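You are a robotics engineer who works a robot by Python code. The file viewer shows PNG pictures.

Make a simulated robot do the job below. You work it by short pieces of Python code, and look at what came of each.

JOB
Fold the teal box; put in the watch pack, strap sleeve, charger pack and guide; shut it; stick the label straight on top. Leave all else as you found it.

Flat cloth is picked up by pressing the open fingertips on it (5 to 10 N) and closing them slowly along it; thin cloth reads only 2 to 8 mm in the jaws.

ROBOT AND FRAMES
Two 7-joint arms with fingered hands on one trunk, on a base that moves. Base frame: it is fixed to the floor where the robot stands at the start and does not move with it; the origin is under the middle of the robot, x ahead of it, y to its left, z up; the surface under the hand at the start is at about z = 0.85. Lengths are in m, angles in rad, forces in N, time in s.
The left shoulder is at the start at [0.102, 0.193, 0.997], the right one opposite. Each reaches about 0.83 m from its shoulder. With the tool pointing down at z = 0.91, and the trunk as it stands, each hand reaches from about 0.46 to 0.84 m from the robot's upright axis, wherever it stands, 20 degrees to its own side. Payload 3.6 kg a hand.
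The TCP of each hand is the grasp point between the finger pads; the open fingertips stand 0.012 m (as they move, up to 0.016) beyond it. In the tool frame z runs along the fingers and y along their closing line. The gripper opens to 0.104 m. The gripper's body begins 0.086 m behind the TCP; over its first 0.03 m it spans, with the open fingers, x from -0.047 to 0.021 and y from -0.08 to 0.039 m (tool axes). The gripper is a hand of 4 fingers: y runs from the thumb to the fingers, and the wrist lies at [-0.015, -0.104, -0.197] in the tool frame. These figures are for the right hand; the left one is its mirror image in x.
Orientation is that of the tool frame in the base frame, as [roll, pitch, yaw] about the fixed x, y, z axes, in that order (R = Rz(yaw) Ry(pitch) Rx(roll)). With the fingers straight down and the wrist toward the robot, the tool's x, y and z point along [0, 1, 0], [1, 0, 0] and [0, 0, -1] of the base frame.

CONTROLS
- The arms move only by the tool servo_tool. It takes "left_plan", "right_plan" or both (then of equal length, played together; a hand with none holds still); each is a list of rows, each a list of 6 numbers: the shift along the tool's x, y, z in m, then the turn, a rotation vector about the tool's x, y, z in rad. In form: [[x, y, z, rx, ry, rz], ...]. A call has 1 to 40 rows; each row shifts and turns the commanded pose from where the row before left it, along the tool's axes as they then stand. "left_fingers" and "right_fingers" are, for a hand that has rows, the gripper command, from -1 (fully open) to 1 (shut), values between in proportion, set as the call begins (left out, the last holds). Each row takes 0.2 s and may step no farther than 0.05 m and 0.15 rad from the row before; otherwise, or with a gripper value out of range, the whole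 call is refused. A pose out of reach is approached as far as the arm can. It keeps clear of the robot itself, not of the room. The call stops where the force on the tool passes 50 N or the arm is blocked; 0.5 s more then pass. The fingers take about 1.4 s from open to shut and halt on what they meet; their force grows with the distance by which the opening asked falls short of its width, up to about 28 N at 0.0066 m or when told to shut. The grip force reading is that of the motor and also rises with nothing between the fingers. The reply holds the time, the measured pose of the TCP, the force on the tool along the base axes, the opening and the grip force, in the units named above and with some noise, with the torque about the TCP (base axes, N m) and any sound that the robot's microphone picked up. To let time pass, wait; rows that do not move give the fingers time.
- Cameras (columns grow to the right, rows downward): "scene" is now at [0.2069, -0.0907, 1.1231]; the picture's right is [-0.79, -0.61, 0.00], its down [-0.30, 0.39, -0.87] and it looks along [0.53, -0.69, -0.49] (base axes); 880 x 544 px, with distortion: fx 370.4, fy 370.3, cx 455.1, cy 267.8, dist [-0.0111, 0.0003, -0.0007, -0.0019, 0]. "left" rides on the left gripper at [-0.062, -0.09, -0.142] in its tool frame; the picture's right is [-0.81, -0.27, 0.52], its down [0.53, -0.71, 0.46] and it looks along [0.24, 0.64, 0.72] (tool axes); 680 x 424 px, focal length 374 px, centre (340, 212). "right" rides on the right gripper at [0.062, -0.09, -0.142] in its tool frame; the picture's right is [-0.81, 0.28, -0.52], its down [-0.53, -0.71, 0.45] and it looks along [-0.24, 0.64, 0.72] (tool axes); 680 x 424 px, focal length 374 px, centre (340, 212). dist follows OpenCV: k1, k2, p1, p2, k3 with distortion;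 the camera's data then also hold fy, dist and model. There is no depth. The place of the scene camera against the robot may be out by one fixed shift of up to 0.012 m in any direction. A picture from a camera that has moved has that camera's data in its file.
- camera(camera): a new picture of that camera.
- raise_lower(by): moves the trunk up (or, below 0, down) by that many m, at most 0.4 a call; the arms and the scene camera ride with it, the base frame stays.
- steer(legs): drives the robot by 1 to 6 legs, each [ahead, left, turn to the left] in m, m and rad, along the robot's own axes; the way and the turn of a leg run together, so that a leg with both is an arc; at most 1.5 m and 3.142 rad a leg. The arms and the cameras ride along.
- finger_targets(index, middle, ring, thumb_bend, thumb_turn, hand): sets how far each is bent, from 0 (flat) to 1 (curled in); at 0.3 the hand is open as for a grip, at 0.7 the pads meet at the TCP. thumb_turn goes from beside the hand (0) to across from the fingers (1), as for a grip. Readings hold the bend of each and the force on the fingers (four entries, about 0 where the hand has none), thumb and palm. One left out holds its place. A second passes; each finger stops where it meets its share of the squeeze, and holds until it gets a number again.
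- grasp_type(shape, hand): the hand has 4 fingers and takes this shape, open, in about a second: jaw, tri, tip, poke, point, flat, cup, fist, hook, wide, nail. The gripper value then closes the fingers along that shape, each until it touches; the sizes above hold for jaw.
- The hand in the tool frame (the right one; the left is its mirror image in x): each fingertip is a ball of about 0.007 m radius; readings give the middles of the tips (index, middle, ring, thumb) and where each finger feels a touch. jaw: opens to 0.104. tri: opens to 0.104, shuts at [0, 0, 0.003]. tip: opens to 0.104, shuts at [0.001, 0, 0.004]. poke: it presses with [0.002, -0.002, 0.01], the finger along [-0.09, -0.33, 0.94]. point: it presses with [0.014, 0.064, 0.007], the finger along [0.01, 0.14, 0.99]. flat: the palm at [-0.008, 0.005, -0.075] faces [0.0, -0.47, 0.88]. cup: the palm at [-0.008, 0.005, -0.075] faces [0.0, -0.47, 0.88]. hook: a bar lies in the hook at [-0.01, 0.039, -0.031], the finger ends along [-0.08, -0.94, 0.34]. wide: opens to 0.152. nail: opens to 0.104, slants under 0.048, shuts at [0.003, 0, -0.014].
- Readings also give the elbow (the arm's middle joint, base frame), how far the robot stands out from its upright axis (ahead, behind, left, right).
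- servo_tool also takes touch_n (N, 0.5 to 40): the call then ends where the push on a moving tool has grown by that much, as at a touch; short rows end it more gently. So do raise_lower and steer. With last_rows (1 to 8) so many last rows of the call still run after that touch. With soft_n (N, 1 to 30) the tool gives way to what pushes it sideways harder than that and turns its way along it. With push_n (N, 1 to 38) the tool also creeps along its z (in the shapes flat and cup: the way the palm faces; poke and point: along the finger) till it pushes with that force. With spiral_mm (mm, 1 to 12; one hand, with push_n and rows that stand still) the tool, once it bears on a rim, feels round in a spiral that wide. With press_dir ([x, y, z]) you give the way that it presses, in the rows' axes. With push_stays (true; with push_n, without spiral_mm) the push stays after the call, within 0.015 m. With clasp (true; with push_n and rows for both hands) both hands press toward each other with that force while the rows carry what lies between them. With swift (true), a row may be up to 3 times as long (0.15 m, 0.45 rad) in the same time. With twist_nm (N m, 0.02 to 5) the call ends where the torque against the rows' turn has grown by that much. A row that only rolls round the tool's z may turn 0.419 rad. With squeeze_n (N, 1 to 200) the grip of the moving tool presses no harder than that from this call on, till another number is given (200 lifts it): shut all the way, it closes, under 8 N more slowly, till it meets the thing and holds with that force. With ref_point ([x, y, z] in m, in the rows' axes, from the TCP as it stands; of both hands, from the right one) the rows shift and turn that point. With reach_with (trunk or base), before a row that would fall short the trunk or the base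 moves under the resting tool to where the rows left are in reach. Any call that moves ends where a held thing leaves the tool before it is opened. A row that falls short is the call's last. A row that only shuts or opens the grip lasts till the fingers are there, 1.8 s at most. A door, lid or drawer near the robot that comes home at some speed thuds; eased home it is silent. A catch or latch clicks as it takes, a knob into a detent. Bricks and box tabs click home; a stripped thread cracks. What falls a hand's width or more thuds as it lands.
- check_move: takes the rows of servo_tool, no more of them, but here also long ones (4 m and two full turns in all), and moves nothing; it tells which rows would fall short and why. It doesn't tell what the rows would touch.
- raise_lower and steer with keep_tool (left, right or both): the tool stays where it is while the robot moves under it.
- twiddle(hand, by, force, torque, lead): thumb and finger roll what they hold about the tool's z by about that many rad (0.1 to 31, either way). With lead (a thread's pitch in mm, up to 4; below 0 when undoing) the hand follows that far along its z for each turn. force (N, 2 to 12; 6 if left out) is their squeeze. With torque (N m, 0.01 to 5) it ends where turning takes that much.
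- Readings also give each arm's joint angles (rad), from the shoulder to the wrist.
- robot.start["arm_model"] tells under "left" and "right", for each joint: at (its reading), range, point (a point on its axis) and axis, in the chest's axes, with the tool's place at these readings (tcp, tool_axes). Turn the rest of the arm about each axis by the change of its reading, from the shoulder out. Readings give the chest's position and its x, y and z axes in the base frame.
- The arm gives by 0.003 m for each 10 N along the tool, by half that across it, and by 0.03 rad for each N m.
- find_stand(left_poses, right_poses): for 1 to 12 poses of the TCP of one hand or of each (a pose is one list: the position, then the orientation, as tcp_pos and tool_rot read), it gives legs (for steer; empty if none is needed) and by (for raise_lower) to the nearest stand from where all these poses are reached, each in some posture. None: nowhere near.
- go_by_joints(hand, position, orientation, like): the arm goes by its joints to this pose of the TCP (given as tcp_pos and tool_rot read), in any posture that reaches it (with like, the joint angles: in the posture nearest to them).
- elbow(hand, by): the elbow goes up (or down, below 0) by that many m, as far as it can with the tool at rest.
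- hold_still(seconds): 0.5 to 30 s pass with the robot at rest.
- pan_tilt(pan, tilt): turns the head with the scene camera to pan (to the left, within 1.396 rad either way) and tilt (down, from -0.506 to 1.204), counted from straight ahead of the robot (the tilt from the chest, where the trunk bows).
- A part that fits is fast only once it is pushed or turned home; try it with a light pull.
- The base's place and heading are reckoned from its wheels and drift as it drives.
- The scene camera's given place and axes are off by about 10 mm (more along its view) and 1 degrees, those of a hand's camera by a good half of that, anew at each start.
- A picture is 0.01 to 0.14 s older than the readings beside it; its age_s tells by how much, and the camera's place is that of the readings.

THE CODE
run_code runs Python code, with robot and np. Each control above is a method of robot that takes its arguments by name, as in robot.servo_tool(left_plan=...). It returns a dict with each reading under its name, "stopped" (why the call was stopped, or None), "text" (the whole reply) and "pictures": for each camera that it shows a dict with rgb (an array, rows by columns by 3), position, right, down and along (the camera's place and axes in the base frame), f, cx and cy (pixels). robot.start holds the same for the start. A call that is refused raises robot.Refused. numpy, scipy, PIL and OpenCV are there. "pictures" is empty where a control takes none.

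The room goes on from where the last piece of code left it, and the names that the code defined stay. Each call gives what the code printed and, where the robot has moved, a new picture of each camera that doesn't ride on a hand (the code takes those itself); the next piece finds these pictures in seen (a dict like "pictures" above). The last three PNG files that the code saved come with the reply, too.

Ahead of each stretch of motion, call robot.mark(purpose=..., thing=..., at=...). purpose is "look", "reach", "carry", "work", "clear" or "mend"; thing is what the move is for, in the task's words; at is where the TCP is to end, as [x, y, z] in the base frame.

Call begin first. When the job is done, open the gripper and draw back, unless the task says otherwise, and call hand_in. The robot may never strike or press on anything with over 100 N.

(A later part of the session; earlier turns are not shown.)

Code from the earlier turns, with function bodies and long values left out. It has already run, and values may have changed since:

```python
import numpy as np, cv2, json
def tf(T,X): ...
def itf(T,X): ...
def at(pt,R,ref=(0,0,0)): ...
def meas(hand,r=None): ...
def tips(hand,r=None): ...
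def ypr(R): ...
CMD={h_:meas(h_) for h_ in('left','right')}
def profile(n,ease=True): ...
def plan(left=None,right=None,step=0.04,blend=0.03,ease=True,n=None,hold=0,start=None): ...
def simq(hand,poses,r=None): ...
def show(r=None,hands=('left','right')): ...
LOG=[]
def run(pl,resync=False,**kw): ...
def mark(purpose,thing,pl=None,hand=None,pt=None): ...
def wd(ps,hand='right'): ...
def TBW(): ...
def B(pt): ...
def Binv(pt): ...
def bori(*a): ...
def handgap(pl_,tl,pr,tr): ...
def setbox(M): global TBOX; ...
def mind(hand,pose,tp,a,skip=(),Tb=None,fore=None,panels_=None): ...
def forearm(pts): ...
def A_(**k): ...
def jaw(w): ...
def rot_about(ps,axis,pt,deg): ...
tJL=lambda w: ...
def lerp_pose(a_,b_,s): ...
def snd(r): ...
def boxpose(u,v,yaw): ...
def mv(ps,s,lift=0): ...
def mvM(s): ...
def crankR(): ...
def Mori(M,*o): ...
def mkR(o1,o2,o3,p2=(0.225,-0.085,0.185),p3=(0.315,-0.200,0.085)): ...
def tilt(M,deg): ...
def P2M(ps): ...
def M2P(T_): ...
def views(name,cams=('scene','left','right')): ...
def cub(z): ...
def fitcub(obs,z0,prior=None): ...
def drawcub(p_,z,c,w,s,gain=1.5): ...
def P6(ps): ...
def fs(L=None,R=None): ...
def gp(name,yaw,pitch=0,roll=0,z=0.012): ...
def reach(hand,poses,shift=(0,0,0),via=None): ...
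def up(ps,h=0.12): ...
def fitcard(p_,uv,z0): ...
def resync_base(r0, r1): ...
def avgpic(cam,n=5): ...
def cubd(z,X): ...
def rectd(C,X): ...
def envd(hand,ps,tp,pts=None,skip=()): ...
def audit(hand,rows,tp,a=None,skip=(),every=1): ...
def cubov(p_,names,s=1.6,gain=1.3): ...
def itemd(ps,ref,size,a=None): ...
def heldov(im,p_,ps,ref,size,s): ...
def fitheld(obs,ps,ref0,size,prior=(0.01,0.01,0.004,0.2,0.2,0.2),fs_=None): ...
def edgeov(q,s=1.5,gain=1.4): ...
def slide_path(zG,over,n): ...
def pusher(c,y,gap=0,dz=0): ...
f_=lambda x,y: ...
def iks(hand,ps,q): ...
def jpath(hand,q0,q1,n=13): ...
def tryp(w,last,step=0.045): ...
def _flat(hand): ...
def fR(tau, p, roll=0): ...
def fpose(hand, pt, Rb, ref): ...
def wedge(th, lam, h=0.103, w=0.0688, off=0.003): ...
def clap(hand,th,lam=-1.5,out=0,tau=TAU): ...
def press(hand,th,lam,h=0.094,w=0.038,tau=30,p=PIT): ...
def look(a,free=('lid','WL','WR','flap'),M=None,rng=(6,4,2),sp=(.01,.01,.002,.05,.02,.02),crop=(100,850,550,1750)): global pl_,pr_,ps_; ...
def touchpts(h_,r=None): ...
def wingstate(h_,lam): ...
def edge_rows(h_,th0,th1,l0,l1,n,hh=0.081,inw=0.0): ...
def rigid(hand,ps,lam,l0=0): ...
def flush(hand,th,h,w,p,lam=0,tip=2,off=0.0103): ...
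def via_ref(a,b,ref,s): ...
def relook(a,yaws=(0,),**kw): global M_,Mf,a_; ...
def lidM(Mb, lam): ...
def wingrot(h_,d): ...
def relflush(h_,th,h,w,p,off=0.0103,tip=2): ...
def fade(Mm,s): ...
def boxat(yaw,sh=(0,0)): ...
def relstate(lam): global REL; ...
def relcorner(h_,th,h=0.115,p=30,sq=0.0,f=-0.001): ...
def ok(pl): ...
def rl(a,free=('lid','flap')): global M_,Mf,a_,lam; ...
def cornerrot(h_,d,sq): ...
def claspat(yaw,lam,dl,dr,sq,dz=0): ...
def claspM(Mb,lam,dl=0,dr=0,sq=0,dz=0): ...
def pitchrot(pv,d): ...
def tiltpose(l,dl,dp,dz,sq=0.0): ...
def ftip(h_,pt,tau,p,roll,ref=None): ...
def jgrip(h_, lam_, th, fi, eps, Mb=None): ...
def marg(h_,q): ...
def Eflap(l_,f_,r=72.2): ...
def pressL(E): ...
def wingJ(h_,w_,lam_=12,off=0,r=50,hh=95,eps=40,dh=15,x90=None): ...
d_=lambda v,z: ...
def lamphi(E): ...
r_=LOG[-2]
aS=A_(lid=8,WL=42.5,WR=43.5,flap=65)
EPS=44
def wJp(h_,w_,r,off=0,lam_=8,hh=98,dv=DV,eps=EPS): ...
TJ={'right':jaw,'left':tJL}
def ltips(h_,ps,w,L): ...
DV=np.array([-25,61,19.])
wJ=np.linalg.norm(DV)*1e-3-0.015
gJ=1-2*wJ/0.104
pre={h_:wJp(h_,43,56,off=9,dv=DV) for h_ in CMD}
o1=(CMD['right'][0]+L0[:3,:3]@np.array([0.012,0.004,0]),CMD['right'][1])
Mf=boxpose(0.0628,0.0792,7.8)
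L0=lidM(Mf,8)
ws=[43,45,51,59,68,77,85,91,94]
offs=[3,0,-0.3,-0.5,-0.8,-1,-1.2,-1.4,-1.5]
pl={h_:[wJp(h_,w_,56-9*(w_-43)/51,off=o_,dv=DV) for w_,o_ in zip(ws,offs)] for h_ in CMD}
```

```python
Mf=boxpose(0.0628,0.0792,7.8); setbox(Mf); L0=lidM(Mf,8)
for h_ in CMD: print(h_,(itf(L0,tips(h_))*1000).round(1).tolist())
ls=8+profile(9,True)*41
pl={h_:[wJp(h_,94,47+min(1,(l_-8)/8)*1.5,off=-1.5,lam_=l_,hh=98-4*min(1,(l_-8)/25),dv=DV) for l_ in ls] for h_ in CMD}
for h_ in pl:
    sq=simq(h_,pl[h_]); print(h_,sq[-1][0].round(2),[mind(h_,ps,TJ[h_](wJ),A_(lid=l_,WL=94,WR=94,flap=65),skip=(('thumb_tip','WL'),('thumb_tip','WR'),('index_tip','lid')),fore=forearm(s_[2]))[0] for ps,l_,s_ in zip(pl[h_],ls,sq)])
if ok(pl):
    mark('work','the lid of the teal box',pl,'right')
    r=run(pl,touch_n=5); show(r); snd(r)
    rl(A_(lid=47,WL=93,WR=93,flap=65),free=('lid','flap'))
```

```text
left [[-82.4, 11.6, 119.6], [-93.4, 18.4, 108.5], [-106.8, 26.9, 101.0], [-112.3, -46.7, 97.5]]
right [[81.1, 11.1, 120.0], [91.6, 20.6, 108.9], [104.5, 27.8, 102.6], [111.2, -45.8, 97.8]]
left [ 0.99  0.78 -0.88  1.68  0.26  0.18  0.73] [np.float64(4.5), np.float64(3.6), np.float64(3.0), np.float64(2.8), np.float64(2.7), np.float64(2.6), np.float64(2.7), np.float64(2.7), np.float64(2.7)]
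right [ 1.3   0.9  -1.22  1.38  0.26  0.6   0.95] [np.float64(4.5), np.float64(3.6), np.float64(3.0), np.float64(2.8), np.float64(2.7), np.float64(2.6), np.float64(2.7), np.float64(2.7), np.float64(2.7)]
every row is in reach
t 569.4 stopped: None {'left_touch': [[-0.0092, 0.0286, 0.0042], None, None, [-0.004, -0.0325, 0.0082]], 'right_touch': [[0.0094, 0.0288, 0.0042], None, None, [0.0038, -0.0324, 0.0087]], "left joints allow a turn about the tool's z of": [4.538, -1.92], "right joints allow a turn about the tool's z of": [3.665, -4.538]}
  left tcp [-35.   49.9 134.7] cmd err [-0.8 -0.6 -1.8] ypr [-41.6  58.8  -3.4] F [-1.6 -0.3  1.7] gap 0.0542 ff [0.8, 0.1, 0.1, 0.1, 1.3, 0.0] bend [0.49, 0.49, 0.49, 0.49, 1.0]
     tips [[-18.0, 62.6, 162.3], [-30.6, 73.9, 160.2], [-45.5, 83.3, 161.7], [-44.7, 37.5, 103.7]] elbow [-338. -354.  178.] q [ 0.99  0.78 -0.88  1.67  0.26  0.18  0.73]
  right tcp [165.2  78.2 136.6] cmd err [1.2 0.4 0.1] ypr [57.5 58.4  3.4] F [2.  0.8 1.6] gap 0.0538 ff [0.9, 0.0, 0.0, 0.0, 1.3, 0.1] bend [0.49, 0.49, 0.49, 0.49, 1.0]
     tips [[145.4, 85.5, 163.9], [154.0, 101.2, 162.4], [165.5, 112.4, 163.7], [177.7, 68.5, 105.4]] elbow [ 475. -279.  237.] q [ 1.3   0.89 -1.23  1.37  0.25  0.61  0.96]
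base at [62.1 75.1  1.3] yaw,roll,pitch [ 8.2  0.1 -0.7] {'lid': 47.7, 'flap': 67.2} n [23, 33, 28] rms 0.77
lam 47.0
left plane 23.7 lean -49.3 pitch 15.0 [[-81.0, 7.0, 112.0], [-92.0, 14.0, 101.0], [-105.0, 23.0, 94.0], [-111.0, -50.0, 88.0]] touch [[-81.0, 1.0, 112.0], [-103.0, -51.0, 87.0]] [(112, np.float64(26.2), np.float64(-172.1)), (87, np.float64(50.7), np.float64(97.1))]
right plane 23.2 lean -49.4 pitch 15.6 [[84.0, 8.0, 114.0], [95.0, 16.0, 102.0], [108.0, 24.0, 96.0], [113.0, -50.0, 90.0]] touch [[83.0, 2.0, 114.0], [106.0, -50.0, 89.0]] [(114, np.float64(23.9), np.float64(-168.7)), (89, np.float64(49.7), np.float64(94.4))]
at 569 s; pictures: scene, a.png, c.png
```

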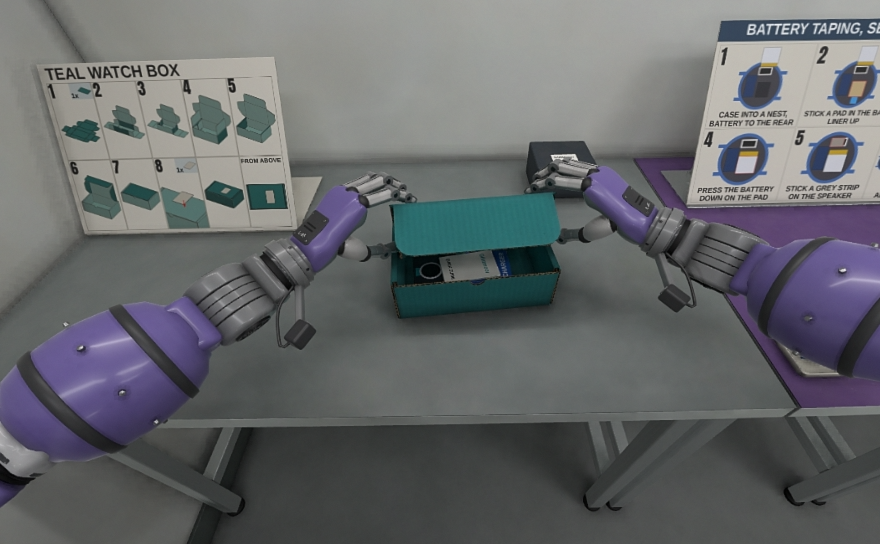

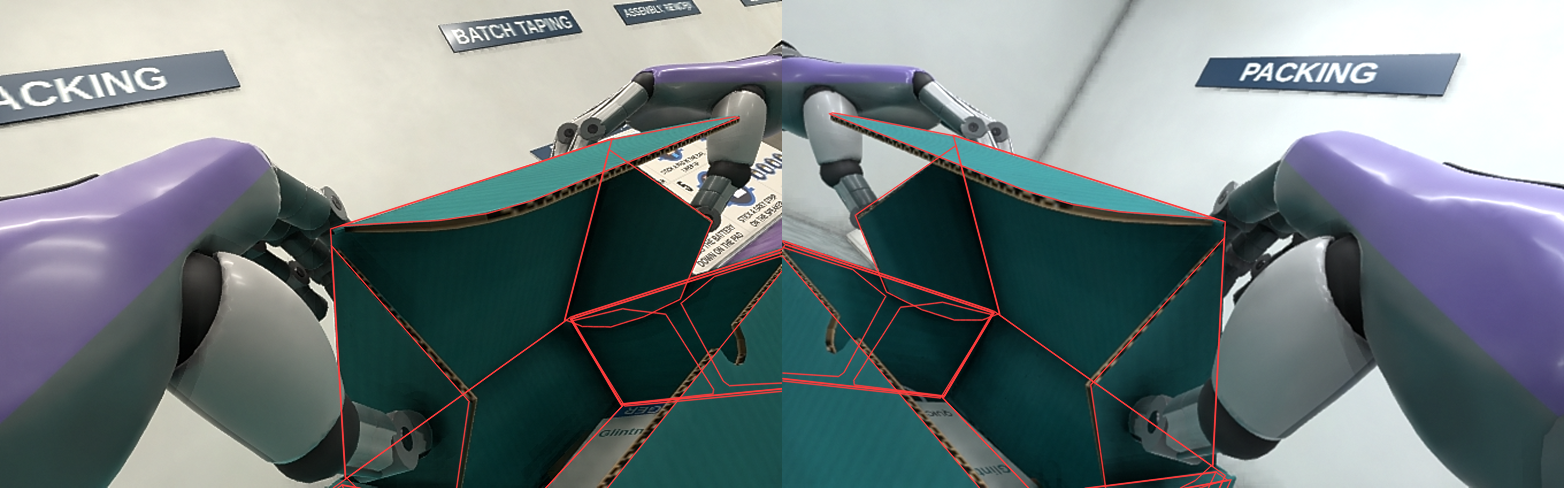

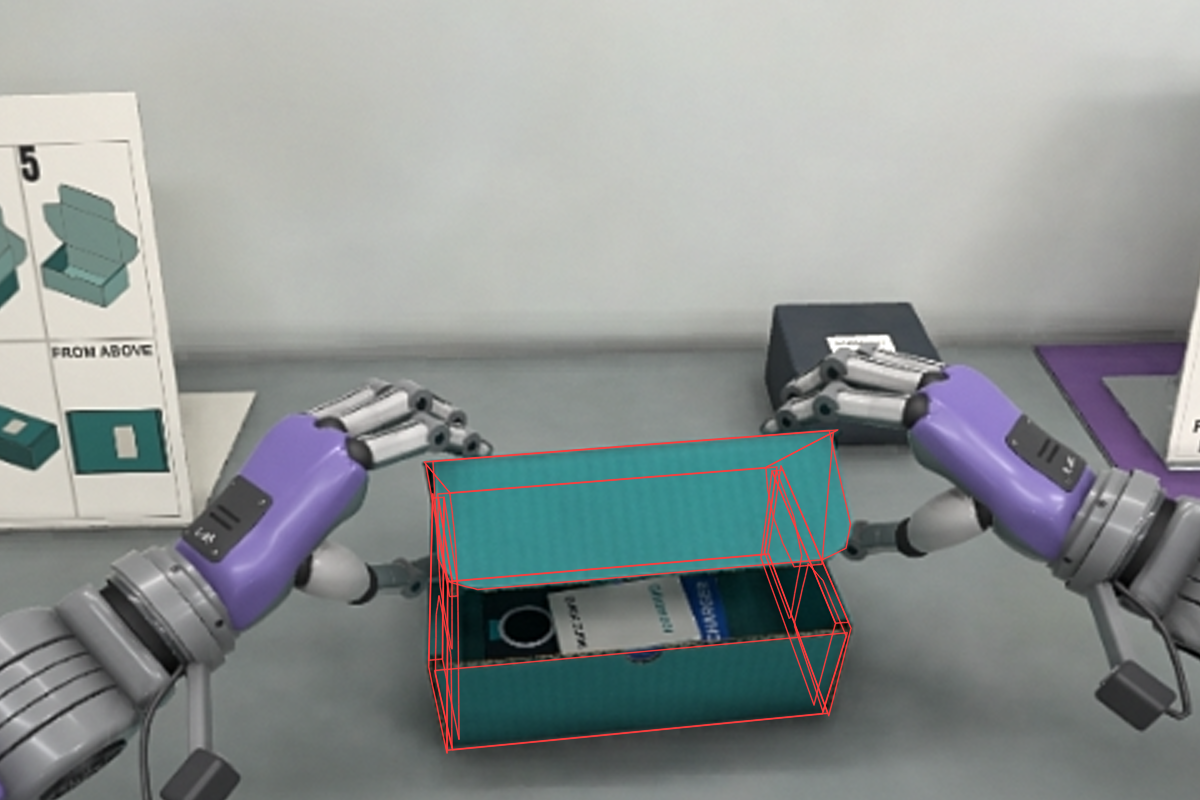

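```python
Mf=boxpose(0.0626,0.078,8.0); setbox(Mf); lam=47.7; L0=lidM(Mf,lam)
for h_ in CMD: print(h_,(itf(L0,tips(h_))*1000).round(1).tolist(),[(itf(L0,t)*1000).round(1).tolist() for t in touchpts(h_) if t is not None])
aC=A_(lid=lam,WL=90,WR=90,flap=66.5)
iR=CMD['right'][0]+CMD['right'][1]@jaw(wJ)[0]
def rollR(deg):
    ps=rot_about(CMD['right'],L0[:3,2],iR,deg); return (ps[0]-L0[:3,0]*0.0073*np.radians(deg)*0.6-L0[:3,1]*0.001,ps[1])
Rr30=rollR(30); print('right after',ltips('right',Rr30,wJ,L0),ypr(Rr30[1]),wd([Rr30]))
def lidmove(ps,l0,l1): return M2P(lidM(Mf,l1)@np.linalg.inv(lidM(Mf,l0))@P2M(ps))
for l_ in(48,58,68,78,90):
    ps=lidmove(Rr30,lam,l_); s_=simq('right',[Rr30,ps])[-1]
    print(l_,mind('right',ps,jaw(wJ),A_(lid=l_,WL=90,WR=90,flap=100),skip=(('index_tip','lid'),),fore=forearm(s_[2])),envd('right',ps,jaw(wJ),s_[2]),s_[0].round(2),ypr(ps[1]))
def Pflap(l_,f_,r,off=0,u=15):
    l,p=np.radians([l_,l_+f_]); d=8.8+off
    return np.array([u,76.4-149.5*np.sin(l)-r*np.sin(p)+d*np.cos(p),80.5+149.5*np.cos(l)+r*np.cos(p)+d*np.sin(p)])*1e-3
thO=tJL(.104)[3]
def thumbL(P,pit=68,yaw=-22): return at(B(P),bori(yaw,pit,0),thO)
for l_,f_,r_,pit in((48,66,51,60),(48,86,48,64),(52,106,45,68),(66,104,45,68)):
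    ps=thumbL(Pflap(l_,f_,r_),pit); s_=simq('left',[ps])[0]
    print(l_,f_,(Pflap(l_,f_,r_)*1000).round(),mind('left',ps,tJL(.104),A_(lid=l_,WL=90,WR=90,flap=f_),skip=(('thumb_tip','flap'),),fore=forearm(s_[2])),handgap(ps,tJL(.104),lidmove(Rr30,lam,l_),jaw(wJ)),s_[0].round(2),wd([ps],'left'))
```

```text
left [[-82.0, 6.4, 114.5], [-92.9, 13.5, 103.6], [-106.3, 22.3, 96.2], [-111.9, -51.2, 90.8]] [[-81.4, -0.0, 114.4], [-104.2, -51.7, 90.2]]
right [[83.1, 7.5, 115.7], [93.7, 16.1, 104.0], [106.6, 23.4, 97.9], [112.7, -50.2, 92.1]] [[82.2, 1.5, 115.7], [105.2, -50.1, 91.0]]
right after [[79.0, 6.0, 115.0], [85.0, 19.0, 105.0], [92.0, 32.0, 99.0], [134.0, -29.0, 92.0]] [78.6 39.6 -7.8] [0.546]
48 (np.float64(6.4), 'middle_tip:lid') (192.0, 'thumb_tip:label') [ 1.74  0.79 -1.6   1.07 -0.16  0.95  1.27] [78.6 39.7 -8.1]
58 (np.float64(6.5), 'middle_tip:lid') (194.0, 'thumb_tip:label') [ 1.62  0.85 -1.51  1.18 -0.12  0.89  1.03] [ 77.8  43.1 -17.5]
68 (np.float64(6.5), 'middle_tip:lid') (194.0, 'thumb_tip:label') [ 1.5   0.87 -1.41  1.21 -0.08  0.88  0.77] [ 76.4  47.  -26.9]
78 (np.float64(4.8), 'thumb_tip:SR') (194.0, 'thumb_tip:label') [ 1.37  0.85 -1.32  1.19 -0.04  0.92  0.52] [ 74.   51.5 -36.1]
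90 (np.float64(-0.4), 'camera:table') (191.0, 'thumb_tip:label') [ 1.25  0.78 -1.22  1.08 -0.02  1.03  0.23] [ 69.3  58.6 -46.9]
48 66 [ 15. -85. 168.] (np.float64(17.6), 'thumb:flap') (73, 'index_tip', 'index') [ 0.62 -0.08 -0.55  2.04 -0.45 -0.62  0.38] [0.363]
48 86 [ 15. -75. 154.] (np.float64(19.3), 'thumb:flap') (67, 'index_tip', 'index') [ 0.54 -0.14 -0.48  1.98 -0.44 -0.42  0.31] [0.378]
52 106 [ 15. -66. 134.] (np.float64(18.8), 'thumb:flap') (62, 'index_tip', 'index') [ 0.48 -0.19 -0.41  1.9  -0.41 -0.2   0.22] [0.398]
66 104 [ 15. -77.  99.] (np.float64(10.9), 'thumb_tip:F') (53, 'index_tip', 'middle') [ 0.4  -0.22 -0.38  1.84 -0.39 -0.08  0.17] [0.41]
at 569 s; pictures: none, as the robot has not moved
```

```python
p0=CMD['left']; Rb=TBW()[:3,:3]
o1=(p0[0]+Rb@np.array([-0.028,-0.004,0.014]),p0[1])
hovT=thumbL(Pflap(lam,66.5,51,off=10),60)
th0=Binv(o1[0]+o1[1]@thO); print(th0)
m1=at(B(np.array([-0.145,-0.060,0.175])),lerp_pose(p0,hovT,0.3)[1],thO)
m2=at(B(np.array([-0.085,-0.098,0.198])),lerp_pose(p0,hovT,0.6)[1],thO)
m3=at(B(np.array([0.0,-0.095,0.193])),lerp_pose(p0,hovT,0.95)[1],thO)
pa=[lerp_pose(p0,o1,0.4),o1]+plan(left=[m1,m2,m3,hovT],step=0.035,blend=0.025,start={'left':o1})['left']
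pr=[rollR(30*s) for s in profile(6,True)]; pl={'left':pa,'right':pr+[pr[-1]]*(len(pa)-len(pr))}
sq=simq('left',pa)
print([mind('left',ps,tJL(min(.104,wJ+0.015*(i+1))),aC,fore=forearm(s_[2])) for i,(ps,s_) in enumerate(zip(pa,sq))]); print(sq[-1][0].round(2))
ok(pl)
```

```text
[-0.1476 -0.0385  0.0978]
[(np.float64(4.9), 'index_tip:lid'), (np.float64(15.3), 'index_tip:lid'), (np.float64(23.9), 'index_tip:lid'), (np.float64(29.3), 'thumb_tip:WL'), (np.float64(32.5), 'thumb_tip:WL'), (np.float64(22.7), 'thumb_tip:flap'), (np.float64(18.0), 'thumb_tip:flap'), (np.float64(28.8), 'thumb_tip:flap'), (np.float64(27.1), 'thumb_tip:flap'), (np.float64(24.5), 'thumb_tip:flap'), (np.float64(14.1), 'thumb_tip:flap'), (np.float64(7.1), 'thumb_tip:flap')]
[ 0.72  0.04 -0.66  2.07 -0.53 -0.74  0.6 ]
every row is in reach
at 569 s; pictures: scene
```

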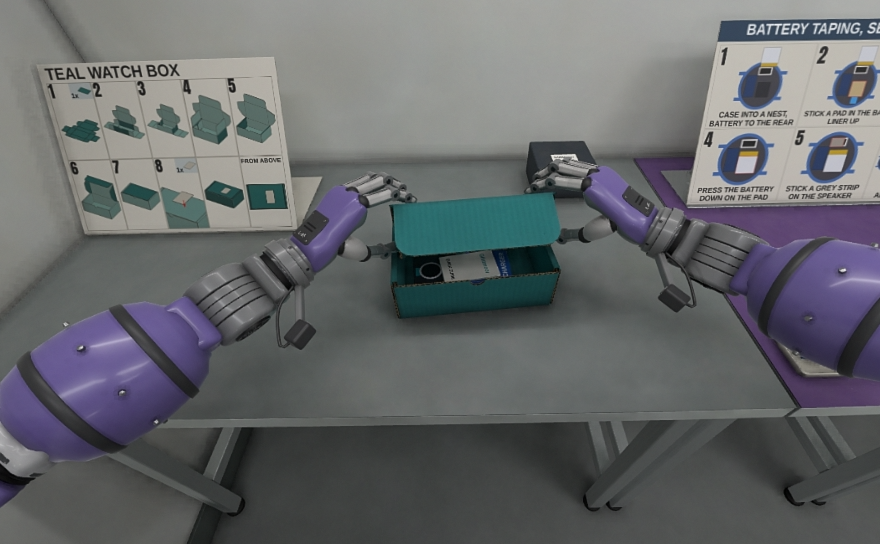

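```python
mark('reach','the lid flap of the teal box',pl,'left')
r=run({h_:pl[h_][:4] for h_ in pl},left_fingers=-1); show(r); snd(r)
tp=touchpts('right')
if not r['stopped'] and tp[0] is not None:
    print((itf(L0,tp[0])*1000).round(1))
    r=run({h_:pl[h_][4:] for h_ in pl}); show(r); snd(r)
rl(aC,free=('lid','flap'))
```

```text
t 570.9 stopped: None {'right_touch': [[0.0106, 0.0309, 0.0053], None, None, None], "left joints allow a turn about the tool's z of": [4.538, -2.269], "right joints allow a turn about the tool's z of": [4.014, -1.047]}
  left tcp [-59.6  35.4 181.5] cmd err [0.8 0.3 0.8] ypr [-38.4  58.8  -2.8] F [ 0.5 -0.4  0.2] gap 0.1037 ff [0.0, 0.0, 0.0, 0.0, 0.0, 0.0] bend [0.3, 0.3, 0.3, 0.3, 0.97]
     tips [[-36.9, 58.9, 229.9], [-48.6, 69.7, 229.3], [-64.6, 78.9, 230.9], [-75.4, 9.5, 130.3]] elbow [-361. -374.  191.] q [ 0.93  0.88 -0.76  1.85  0.29  0.05  0.74]
  right tcp [169.7  85.  142.5] cmd err [-0.3  1.2  0.4] ypr [72.1 45.7 -5.3] F [-0.4  0.8  2.2] gap 0.0538 ff [0.8, 0.0, 0.0, 0.0, 0.1, 0.1] bend [0.49, 0.49, 0.49, 0.49, 1.0]
     tips [[142.7, 85.6, 164.6], [146.8, 102.7, 164.6], [154.5, 116.2, 169.0], [191.8, 80.9, 115.7]] elbow [ 459. -238.  288.] q [ 1.63  0.84 -1.5   1.16 -0.07  0.85  1.23]
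[ 78.8   1.9 115.8]
t 573.1 stopped: None {'right_touch': [[0.0096, 0.0305, 0.0065], None, None, None], "left joints allow a turn about the tool's z of": [2.094, -0.698], "right joints allow a turn about the tool's z of": [4.363, -0.698]}
  left tcp [ 96.9  18.5 230.3] cmd err [ 0.5 -0.7 -0.5] ypr [-13.9  60.   -0.2] F [ 0.1  0.1 -0.5] gap 0.1037 ff [0.0, 0.0, 0.0, 0.0, 0.1, 0.1] bend [0.3, 0.3, 0.3, 0.3, 0.97]
     tips [[109.7, 47.8, 279.2], [94.5, 52.7, 279.3], [76.3, 54.4, 281.7], [91.2, -10.0, 178.4]] elbow [-160. -349.   86.] q [ 0.82  0.15 -0.77  2.07 -0.59 -0.82  0.79]
  right tcp [172.7  86.6 147.6] cmd err [ 1.2 -0.4  2.2] ypr [78.5 39.5 -7.7] F [0.5 1.1 1.8] gap 0.0537 ff [2.0, 0.1, 0.0, 0.1, 0.0, 0.0] bend [0.49, 0.49, 0.49, 0.49, 1.0]
     tips [[142.3, 83.8, 165.6], [145.8, 101.6, 167.1], [151.5, 115.7, 172.4], [198.0, 85.2, 123.4]] elbow [ 443. -222.  306.] q [ 1.74  0.78 -1.58  1.07 -0.18  0.96  1.29]
base at [61.8 73.4  2.9] yaw,roll,pitch [ 8.2  0.1 -2. ] {'lid': 48.8, 'flap': 66.7} n [2, 16, 26] rms 1.29
lam 46.7
left plane 13.9 lean -59.6 pitch 25.1 [[44.0, 70.0, 215.0], [29.0, 75.0, 210.0], [12.0, 80.0, 209.0], [17.0, -41.0, 186.0]] touch [] []
right plane -7.1 lean -49.6 pitch 15.9 [[81.0, 9.0, 115.0], [87.0, 22.0, 103.0], [95.0, 34.0, 98.0], [136.0, -26.0, 91.0]] touch [[82.0, 3.0, 114.0]] [(114, np.float64(25.3), np.float64(-166.3))]
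at 573 s; pictures: scene, a.png, c.png
```

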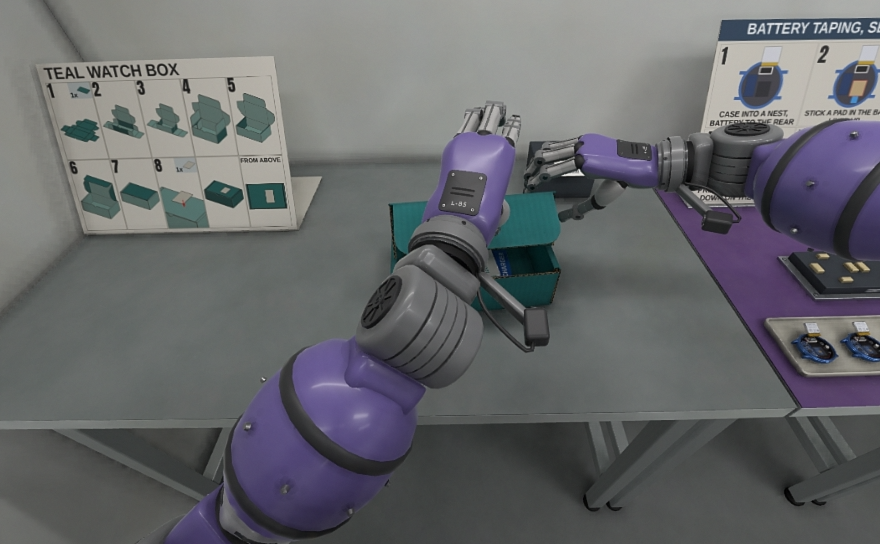

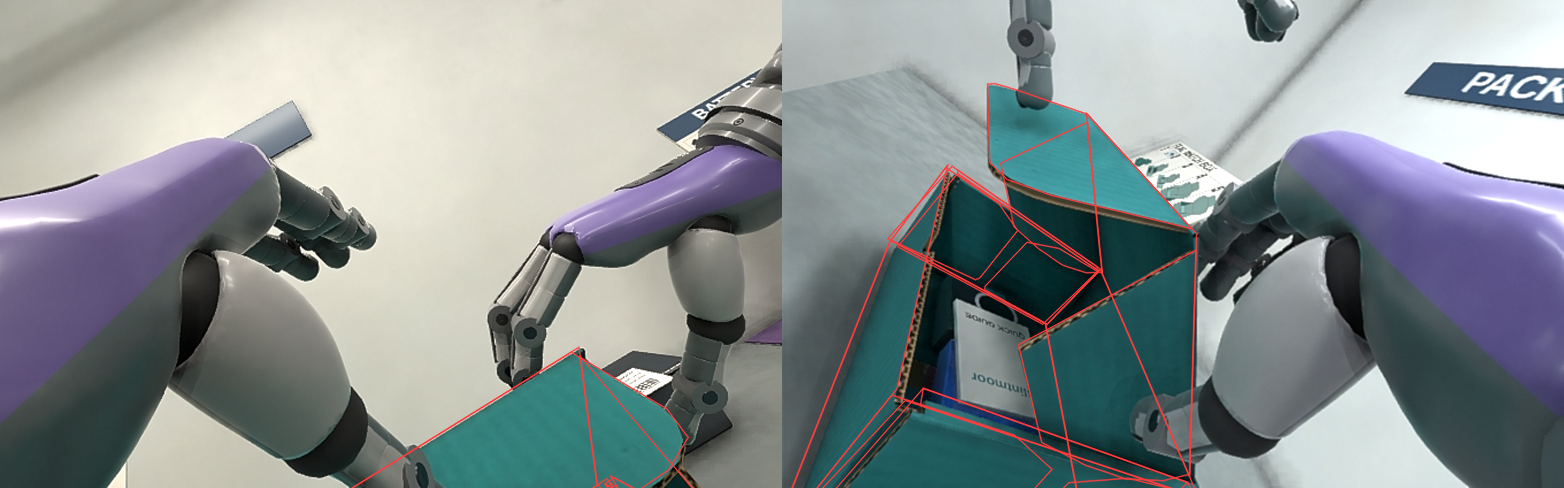

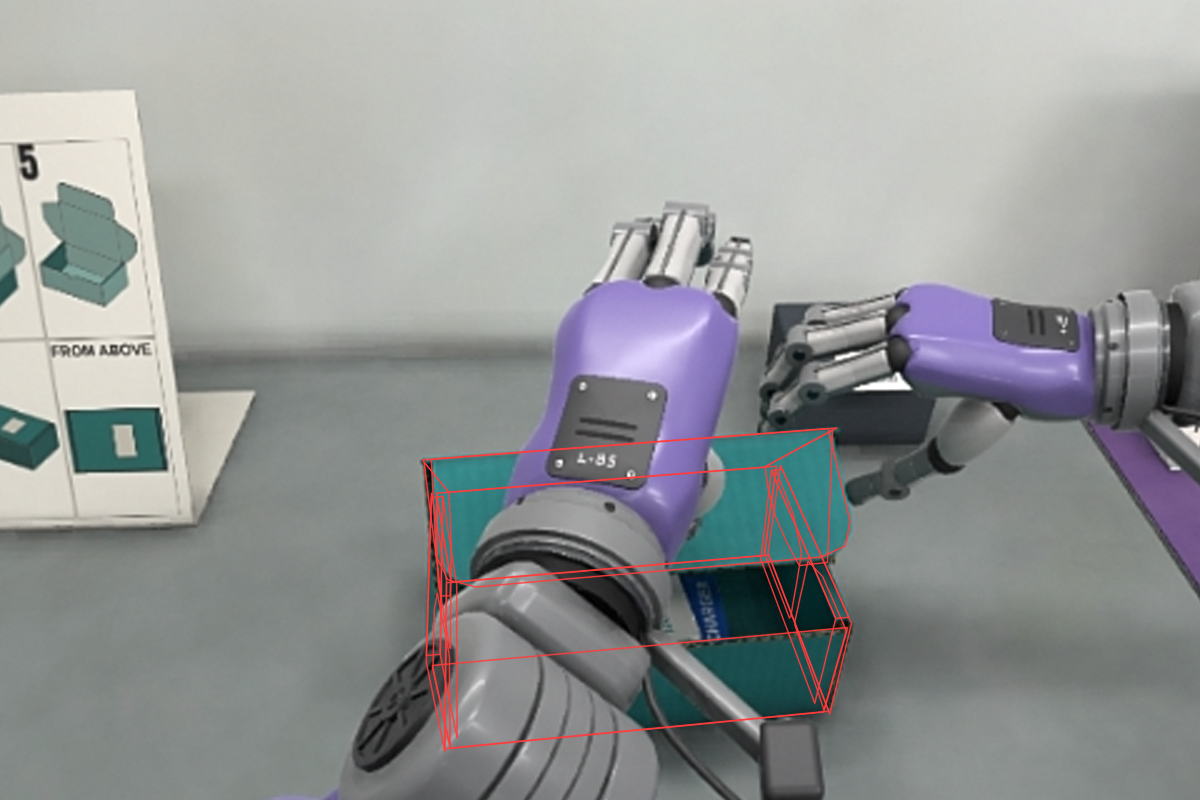

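```python
Mf=boxpose(0.0622,0.077,8.1); setbox(Mf); lam=47.3; L0=lidM(Mf,lam)
iO=jaw(wJ)[0]; R0=CMD['right']; i0=R0[0]+R0[1]@iO; iL=itf(L0,i0); print((iL*1000).round(1))
def Rlid(l_,dy=0): return at(tf(lidM(Mf,l_),iL+[0,dy,0]),R0[1],iO)
seq=[(47.3,66.5,51,2,60),(47.6,71,50.5,0,61),(48.2,79,49.5,-0.5,62.5),(49.2,88,48,-1,64),(50.4,96,47,-1.3,66),(51.4,102,46,-1.5,67.3),(52,106,45.5,-1.5,68)]
pl={'left':[thumbL(Pflap(l_,f_,r_,o_),p_) for l_,f_,r_,o_,p_ in seq],'right':[Rlid(s_[0]) for s_ in seq]}
if ok(pl):
    mark('work','the lid flap of the teal box',pl,'left')
    r=run(pl,touch_n=5); show(r); snd(r)
    print('thumb',[(Binv(t)*1000).round(1) for t in touchpts('left') if t is not None])
    rl(A_(lid=52,WL=90,WR=90,flap=105),free=('lid','flap'))
```

```text
[ 79.7   6.  114.9]
every row is in reach
t 575.5 stopped: None {'left_touch': [None, None, None, [0.0048, -0.0662, 0.0078]], 'right_touch': [[0.0104, 0.0303, 0.006], None, None, None], "left joints allow a turn about the tool's z of": [2.443, -0.873], "right joints allow a turn about the tool's z of": [4.538, -0.873]}
  left tcp [ 91.2  34.8 189.6] cmd err [ 0.2  1.1 -0.2] ypr [-13.8  67.6  -0.1] F [-0.3 -2.7  1.4] gap 0.0969 ff [0.0, 0.0, 0.0, 0.1, 2.3, 0.0] bend [0.3, 0.3, 0.3, 0.35, 0.97]
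     tips [[102.4, 57.6, 242.2], [87.2, 62.5, 242.5], [68.9, 63.8, 244.6], [86.6, 13.2, 134.0]] elbow [-173. -371.   76.] q [ 0.74  0.19 -0.78  1.9  -1.01 -0.58  1.21]
  right tcp [172.8  80.9 139.2] cmd err [0.4 0.3 0.7] ypr [78.5 39.5 -7.7] F [-0.1  1.2  1. ] gap 0.0537 ff [2.2, 0.0, 0.0, 0.1, 0.1, 0.0] bend [0.49, 0.49, 0.49, 0.49, 1.0]
     tips [[142.4, 78.1, 157.2], [145.9, 95.9, 158.7], [151.7, 110.0, 164.0], [198.1, 79.5, 115.0]] elbow [ 449. -224.  305.] q [ 1.72  0.8  -1.58  1.1  -0.18  0.94  1.28]
thumb [array([ 11.7, -60.9, 125.4])]
base at [62.2 77.4  2.2] yaw,roll,pitch [ 8.  -0.  -0.2] {'lid': 53.1, 'flap': 105.3} n [3, 17, 23] rms 0.64
lam 52.9
left plane 19.2 lean -60.0 pitch 23.7 [[37.0, 68.0, 179.0], [23.0, 72.0, 173.0], [5.0, 76.0, 171.0], [15.0, -44.0, 147.0]] touch [[12.0, -47.0, 137.0]] [(137, np.float64(127.6), np.float64(159.6))]
right plane -6.3 lean -43.5 pitch 17.0 [[80.0, 9.0, 116.0], [85.0, 20.0, 103.0], [93.0, 32.0, 96.0], [135.0, -29.0, 95.0]] touch [[80.0, 2.0, 116.0]] [(116, np.float64(26.7), np.float64(-168.4))]
at 578 s; pictures: scene, a.png, c.png
```

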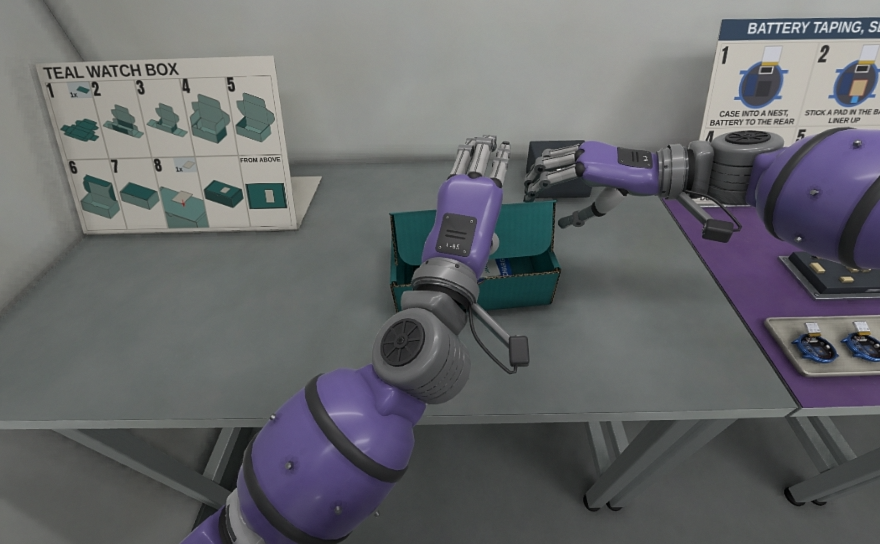

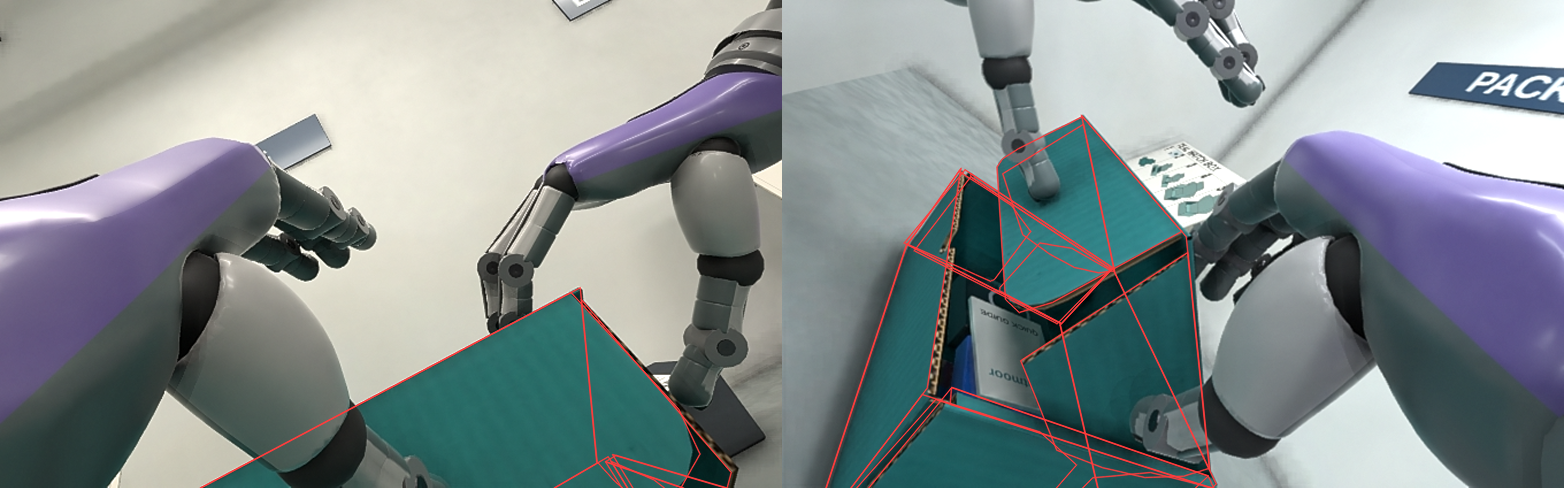

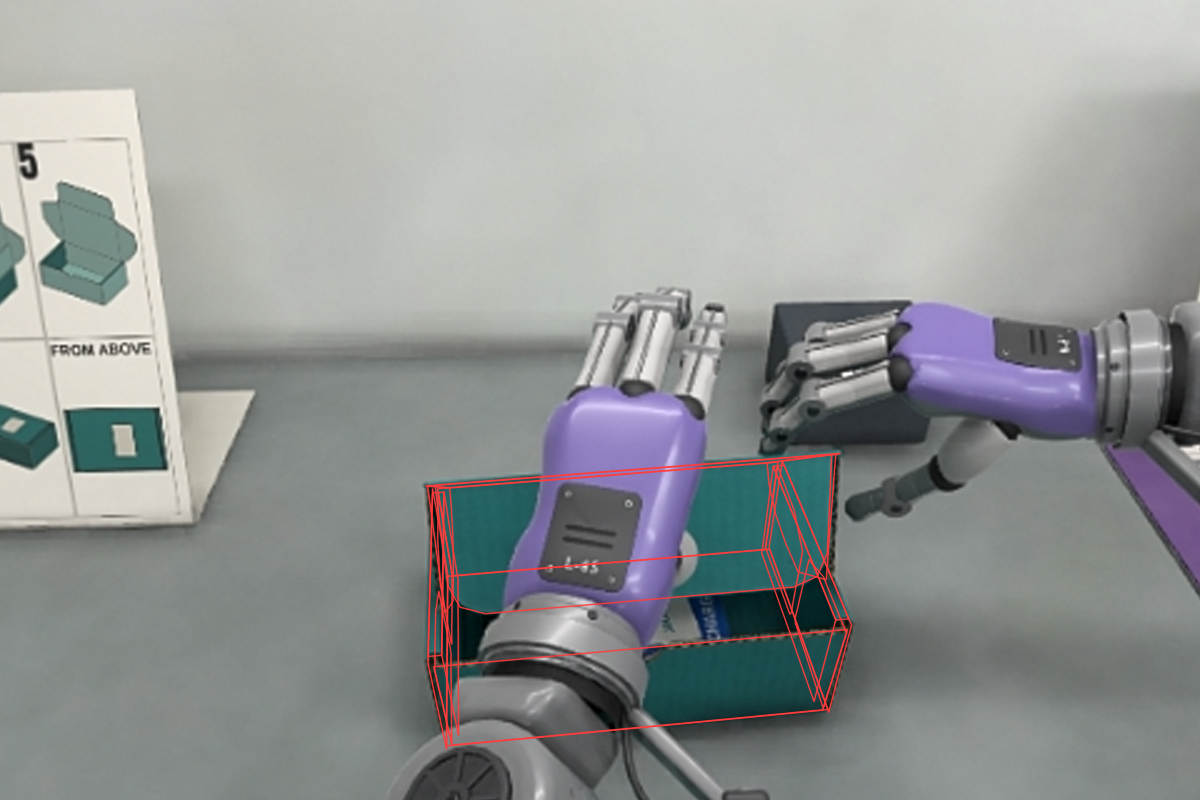

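```python
Mf=boxpose(0.0622,0.077,8.1); setbox(Mf)
seq=[(53.5,106),(56,106),(59,106),(62,105.5),(64.5,105),(66,104.5)]
pl={'left':[thumbL(Pflap(l_,f_,45.5,-1.5),68) for l_,f_ in seq],'right':[Rlid(l_) for l_,f_ in seq]}
if ok(pl):
    mark('work','the lid flap of the teal box',pl,'left')
    r=run(pl,touch_n=4); show(r); snd(r)
    print('thumb',[(Binv(t)*1000).round(1) for t in touchpts('left') if t is not None])
    rl(A_(lid=67,WL=90,WR=90,flap=104),free=('lid','flap'))
```

```text
every row is in reach
t 582.0 stopped: None {'left_touch': [None, None, None, [0.0028, -0.0569, 0.0082]], 'right_touch': [[0.0086, 0.0298, 0.0079], None, None, None], "left joints allow a turn about the tool's z of": [2.443, -1.047], "right joints allow a turn about the tool's z of": [4.538, -6.283]}
  left tcp [ 92.5  25.6 154.1] cmd err [ 0.2  1.5 -0.3] ypr [-13.9  67.9  -0.2] F [-0.4 -1.2  1. ] gap 0.0954 ff [0.1, 0.1, 0.0, 0.0, 2.0, 0.0] bend [0.3, 0.3, 0.3, 0.37, 0.97]
     tips [[103.5, 48.1, 206.9], [88.3, 53.0, 207.1], [70.0, 54.4, 209.1], [88.2, 5.9, 101.4]] elbow [-179. -385.   73.] q [ 0.7   0.2  -0.81  1.84 -1.23 -0.57  1.43]
  right tcp [175.1  65.9 116.2] cmd err [0.6 0.9 0.9] ypr [78.5 39.5 -7.7] F [-0.5  1.2  1.4] gap 0.0533 ff [1.9, 0.1, 0.0, 0.0, 0.1, 0.0] bend [0.49, 0.49, 0.49, 0.49, 1.0]
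     tips [[146.7, 62.9, 133.1], [148.2, 80.9, 135.7], [154.0, 95.0, 141.0], [200.4, 64.5, 92.0]] elbow [ 454. -236.  294.] q [ 1.66  0.84 -1.57  1.16 -0.17  0.91  1.23]
thumb [array([ 15.2, -67. ,  98.3])]
base at [62.1 73.4  0.9] yaw,roll,pitch [ 8.4  0.1 -1.6] {'lid': 67.7, 'flap': 103.8} n [2, 20, 23] rms 1.25
lam 66.1
left plane 14.7 lean -47.5 pitch 35.4 [[37.0, 72.0, 149.0], [23.0, 75.0, 143.0], [5.0, 79.0, 140.0], [16.0, -40.0, 143.0]] touch [[15.0, -40.0, 135.0]] [(135, np.float64(128.8), np.float64(163.0))]
right plane -5.3 lean -30.4 pitch 19.2 [[82.0, 8.0, 112.0], [86.0, 17.0, 97.0], [94.0, 28.0, 87.0], [136.0, -32.0, 101.0]] touch [[81.0, 3.0, 111.0]] [(111, np.float64(26.1), np.float64(-167.8))]
at 584 s; pictures: scene, a.png, c.png
```

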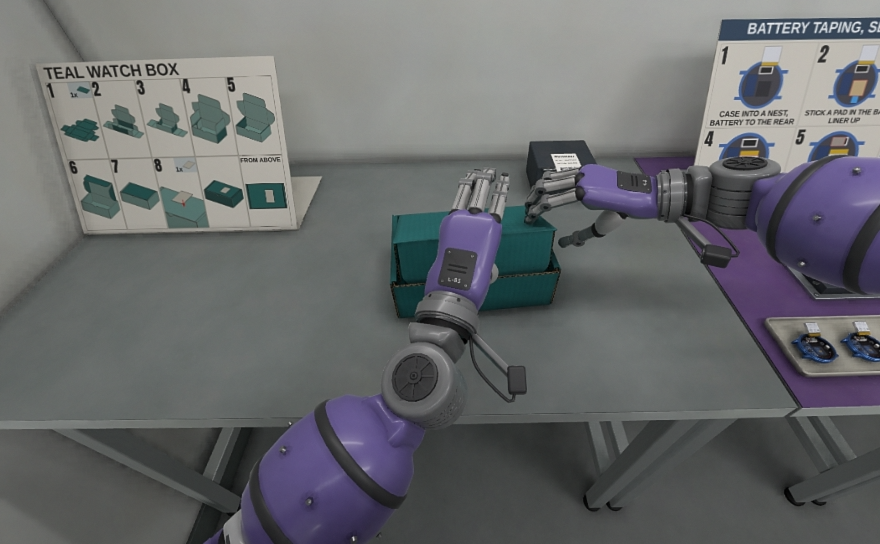

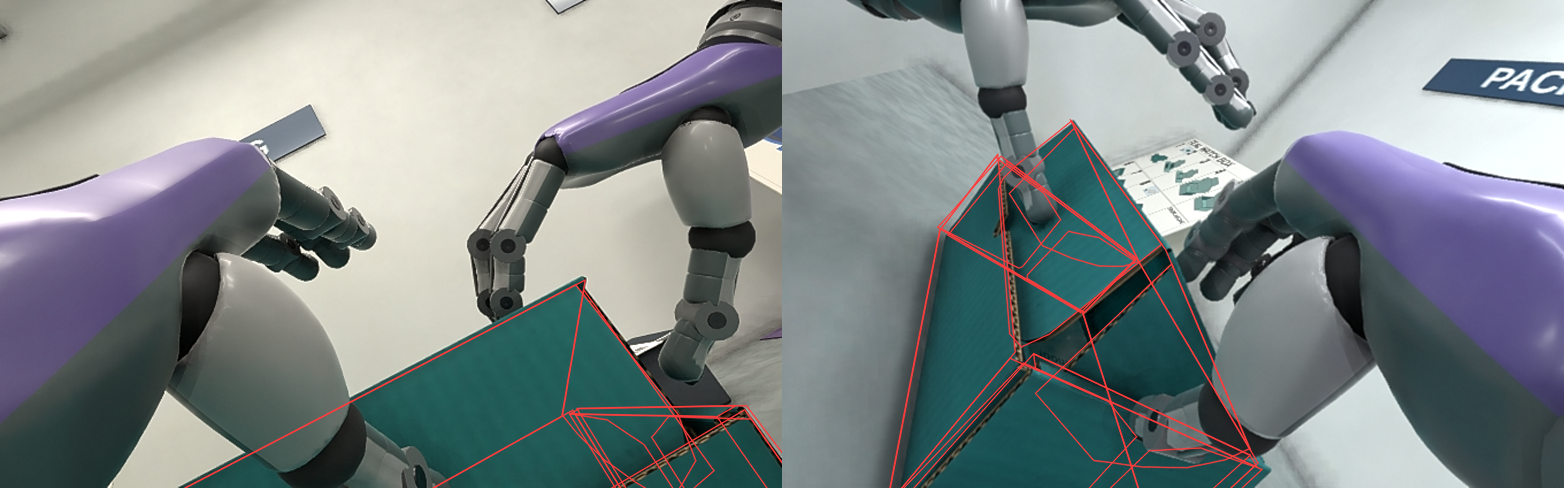

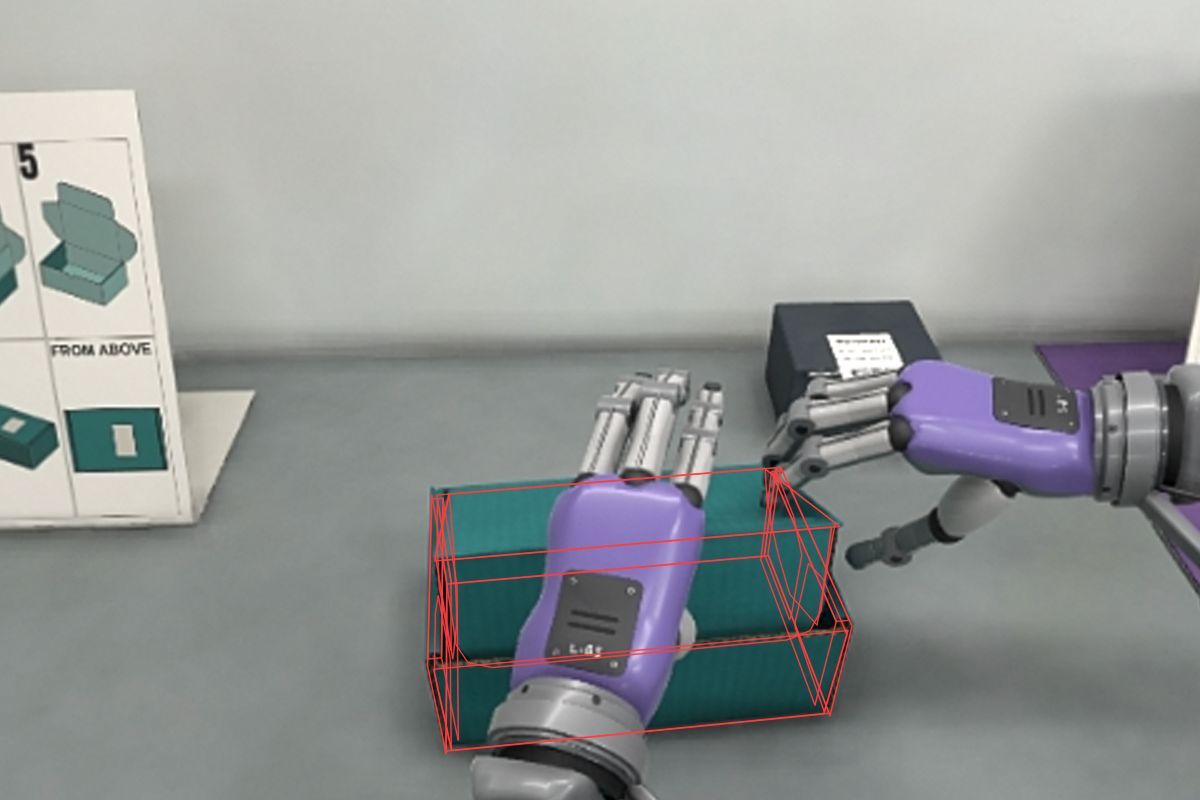

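```python
Mf=boxpose(0.0622,0.077,8.1); setbox(Mf); Rb=TBW()[:3,:3]
ls=[67.5,70,73.5,77.5,81.5,85,88,90.5,93,95]
p0=CMD['left']; dl=[(0,-1,0),(0,-8,2),(-2,-17,6),(-6,-25,12),(-10,-31,18),(-13,-35,23),(-15,-37,26),(-15,-37,26),(-15,-37,26),(-15,-37,26)]
pl={'left':[(p0[0]+Rb@np.array(d)*1e-3,p0[1]) for d in dl],'right':[Rlid(l_) for l_ in ls]}
print([mind('right',ps,jaw(wJ),A_(lid=min(l_,90),WL=90,WR=90,flap=95),skip=(('index_tip','lid'),)) for ps,l_ in zip(pl['right'],ls)])
if ok(pl):
    mark('work','the lid of the teal box',pl,'right')
    r=run(pl,touch_n=6); show(r); snd(r)
    print('index',[(Binv(t)*1000).round(1) for t in touchpts('right') if t is not None])
    rl(A_(lid=89,WL=90,WR=90,flap=90),free=('lid',))
```

```text
[(np.float64(2.1), 'middle_tip:lid'), (np.float64(1.5), 'middle_tip:lid'), (np.float64(0.7), 'middle_tip:lid'), (np.float64(-0.3), 'middle_tip:lid'), (np.float64(-1.3), 'middle_tip:lid'), (np.float64(-2.2), 'middle_tip:lid'), (np.float64(-3.0), 'middle_tip:lid'), (np.float64(-4.5), 'middle_tip:lid'), (np.float64(-7.5), 'middle_tip:lid'), (np.float64(-7.8), 'middle_tip:lid')]
every row is in reach
t 590.1 stopped: stopped in row 10 (right hand): the force on the tool changed by as much as was asked; the commanded pose now lies on the row's line, as far along as the tool got {'right_touch': [[0.0061, 0.0309, 0.0086], [-0.0066, 0.0337, 0.0119], None, None], "left joints allow a turn about the tool's z of": [2.618, -0.873], "right joints allow a turn about the tool's z of": [4.189, -6.283], 'stopped in row 10 (right hand)': "the force on the tool changed by as much as was asked; the commanded pose now lies on the row's line, as far along as the tool got"}
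  left tcp [ 83.6 -13.5 180.5] cmd err [0. 0. 0.] ypr [-13.9  68.1  -0.1] F [-0.2 -0.4  0.5] gap 0.1038 ff [0.0, 0.0, 0.0, 0.0, 0.0, 0.0] bend [0.3, 0.3, 0.3, 0.3, 0.97]
     tips [[94.7, 8.8, 233.3], [79.5, 13.7, 233.6], [61.2, 15.1, 235.7], [79.2, -33.8, 123.9]] elbow [-193. -401.   70.] q [ 0.64  0.26 -0.83  2.04 -1.11 -0.64  1.26]
  right tcp [177.3  52.4  64.7] cmd err [0. 0. 0.] ypr [78.7 39.9 -7.7] F [0.6 1.4 3.2] gap 0.054 ff [2.8, 0.4, 0.1, 0.0, 0.0, 0.1] bend [0.49, 0.49, 0.49, 0.49, 1.0]
     tips [[146.9, 49.6, 82.1], [150.5, 67.3, 84.4], [156.2, 81.4, 89.7], [202.5, 51.2, 40.4]] elbow [ 449. -238.  268.] q [ 1.56  0.81 -1.56  1.1  -0.12  0.93  1.1 ]
index [array([ 80.3, -38.2,  77. ]), array([ 80.5, -24.8,  77.9])]
base at [67.9 71.7  2.6] yaw,roll,pitch [ 8.2  0.1 -0.3] {'lid': 91.7} n [1, 26, 22] rms 0.81
lam 91.4
left plane 10.6 lean -23.0 pitch 57.1 [[18.0, 156.0, 139.0], [3.0, 156.0, 132.0], [-15.0, 158.0, 128.0], [-4.0, 48.0, 181.0]] touch [] []
right plane -4.2 lean -5.3 pitch 19.7 [[75.0, 4.0, 109.0], [81.0, 6.0, 92.0], [89.0, 11.0, 79.0], [130.0, -37.0, 117.0]] touch [[75.0, -1.0, 109.0], [76.0, -0.0, 95.0]] [(109, np.float64(31.5), np.float64(183.7)), (95, np.float64(31.2), np.float64(185.0))]
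at 590 s; pictures: scene, a.png, c.png
```

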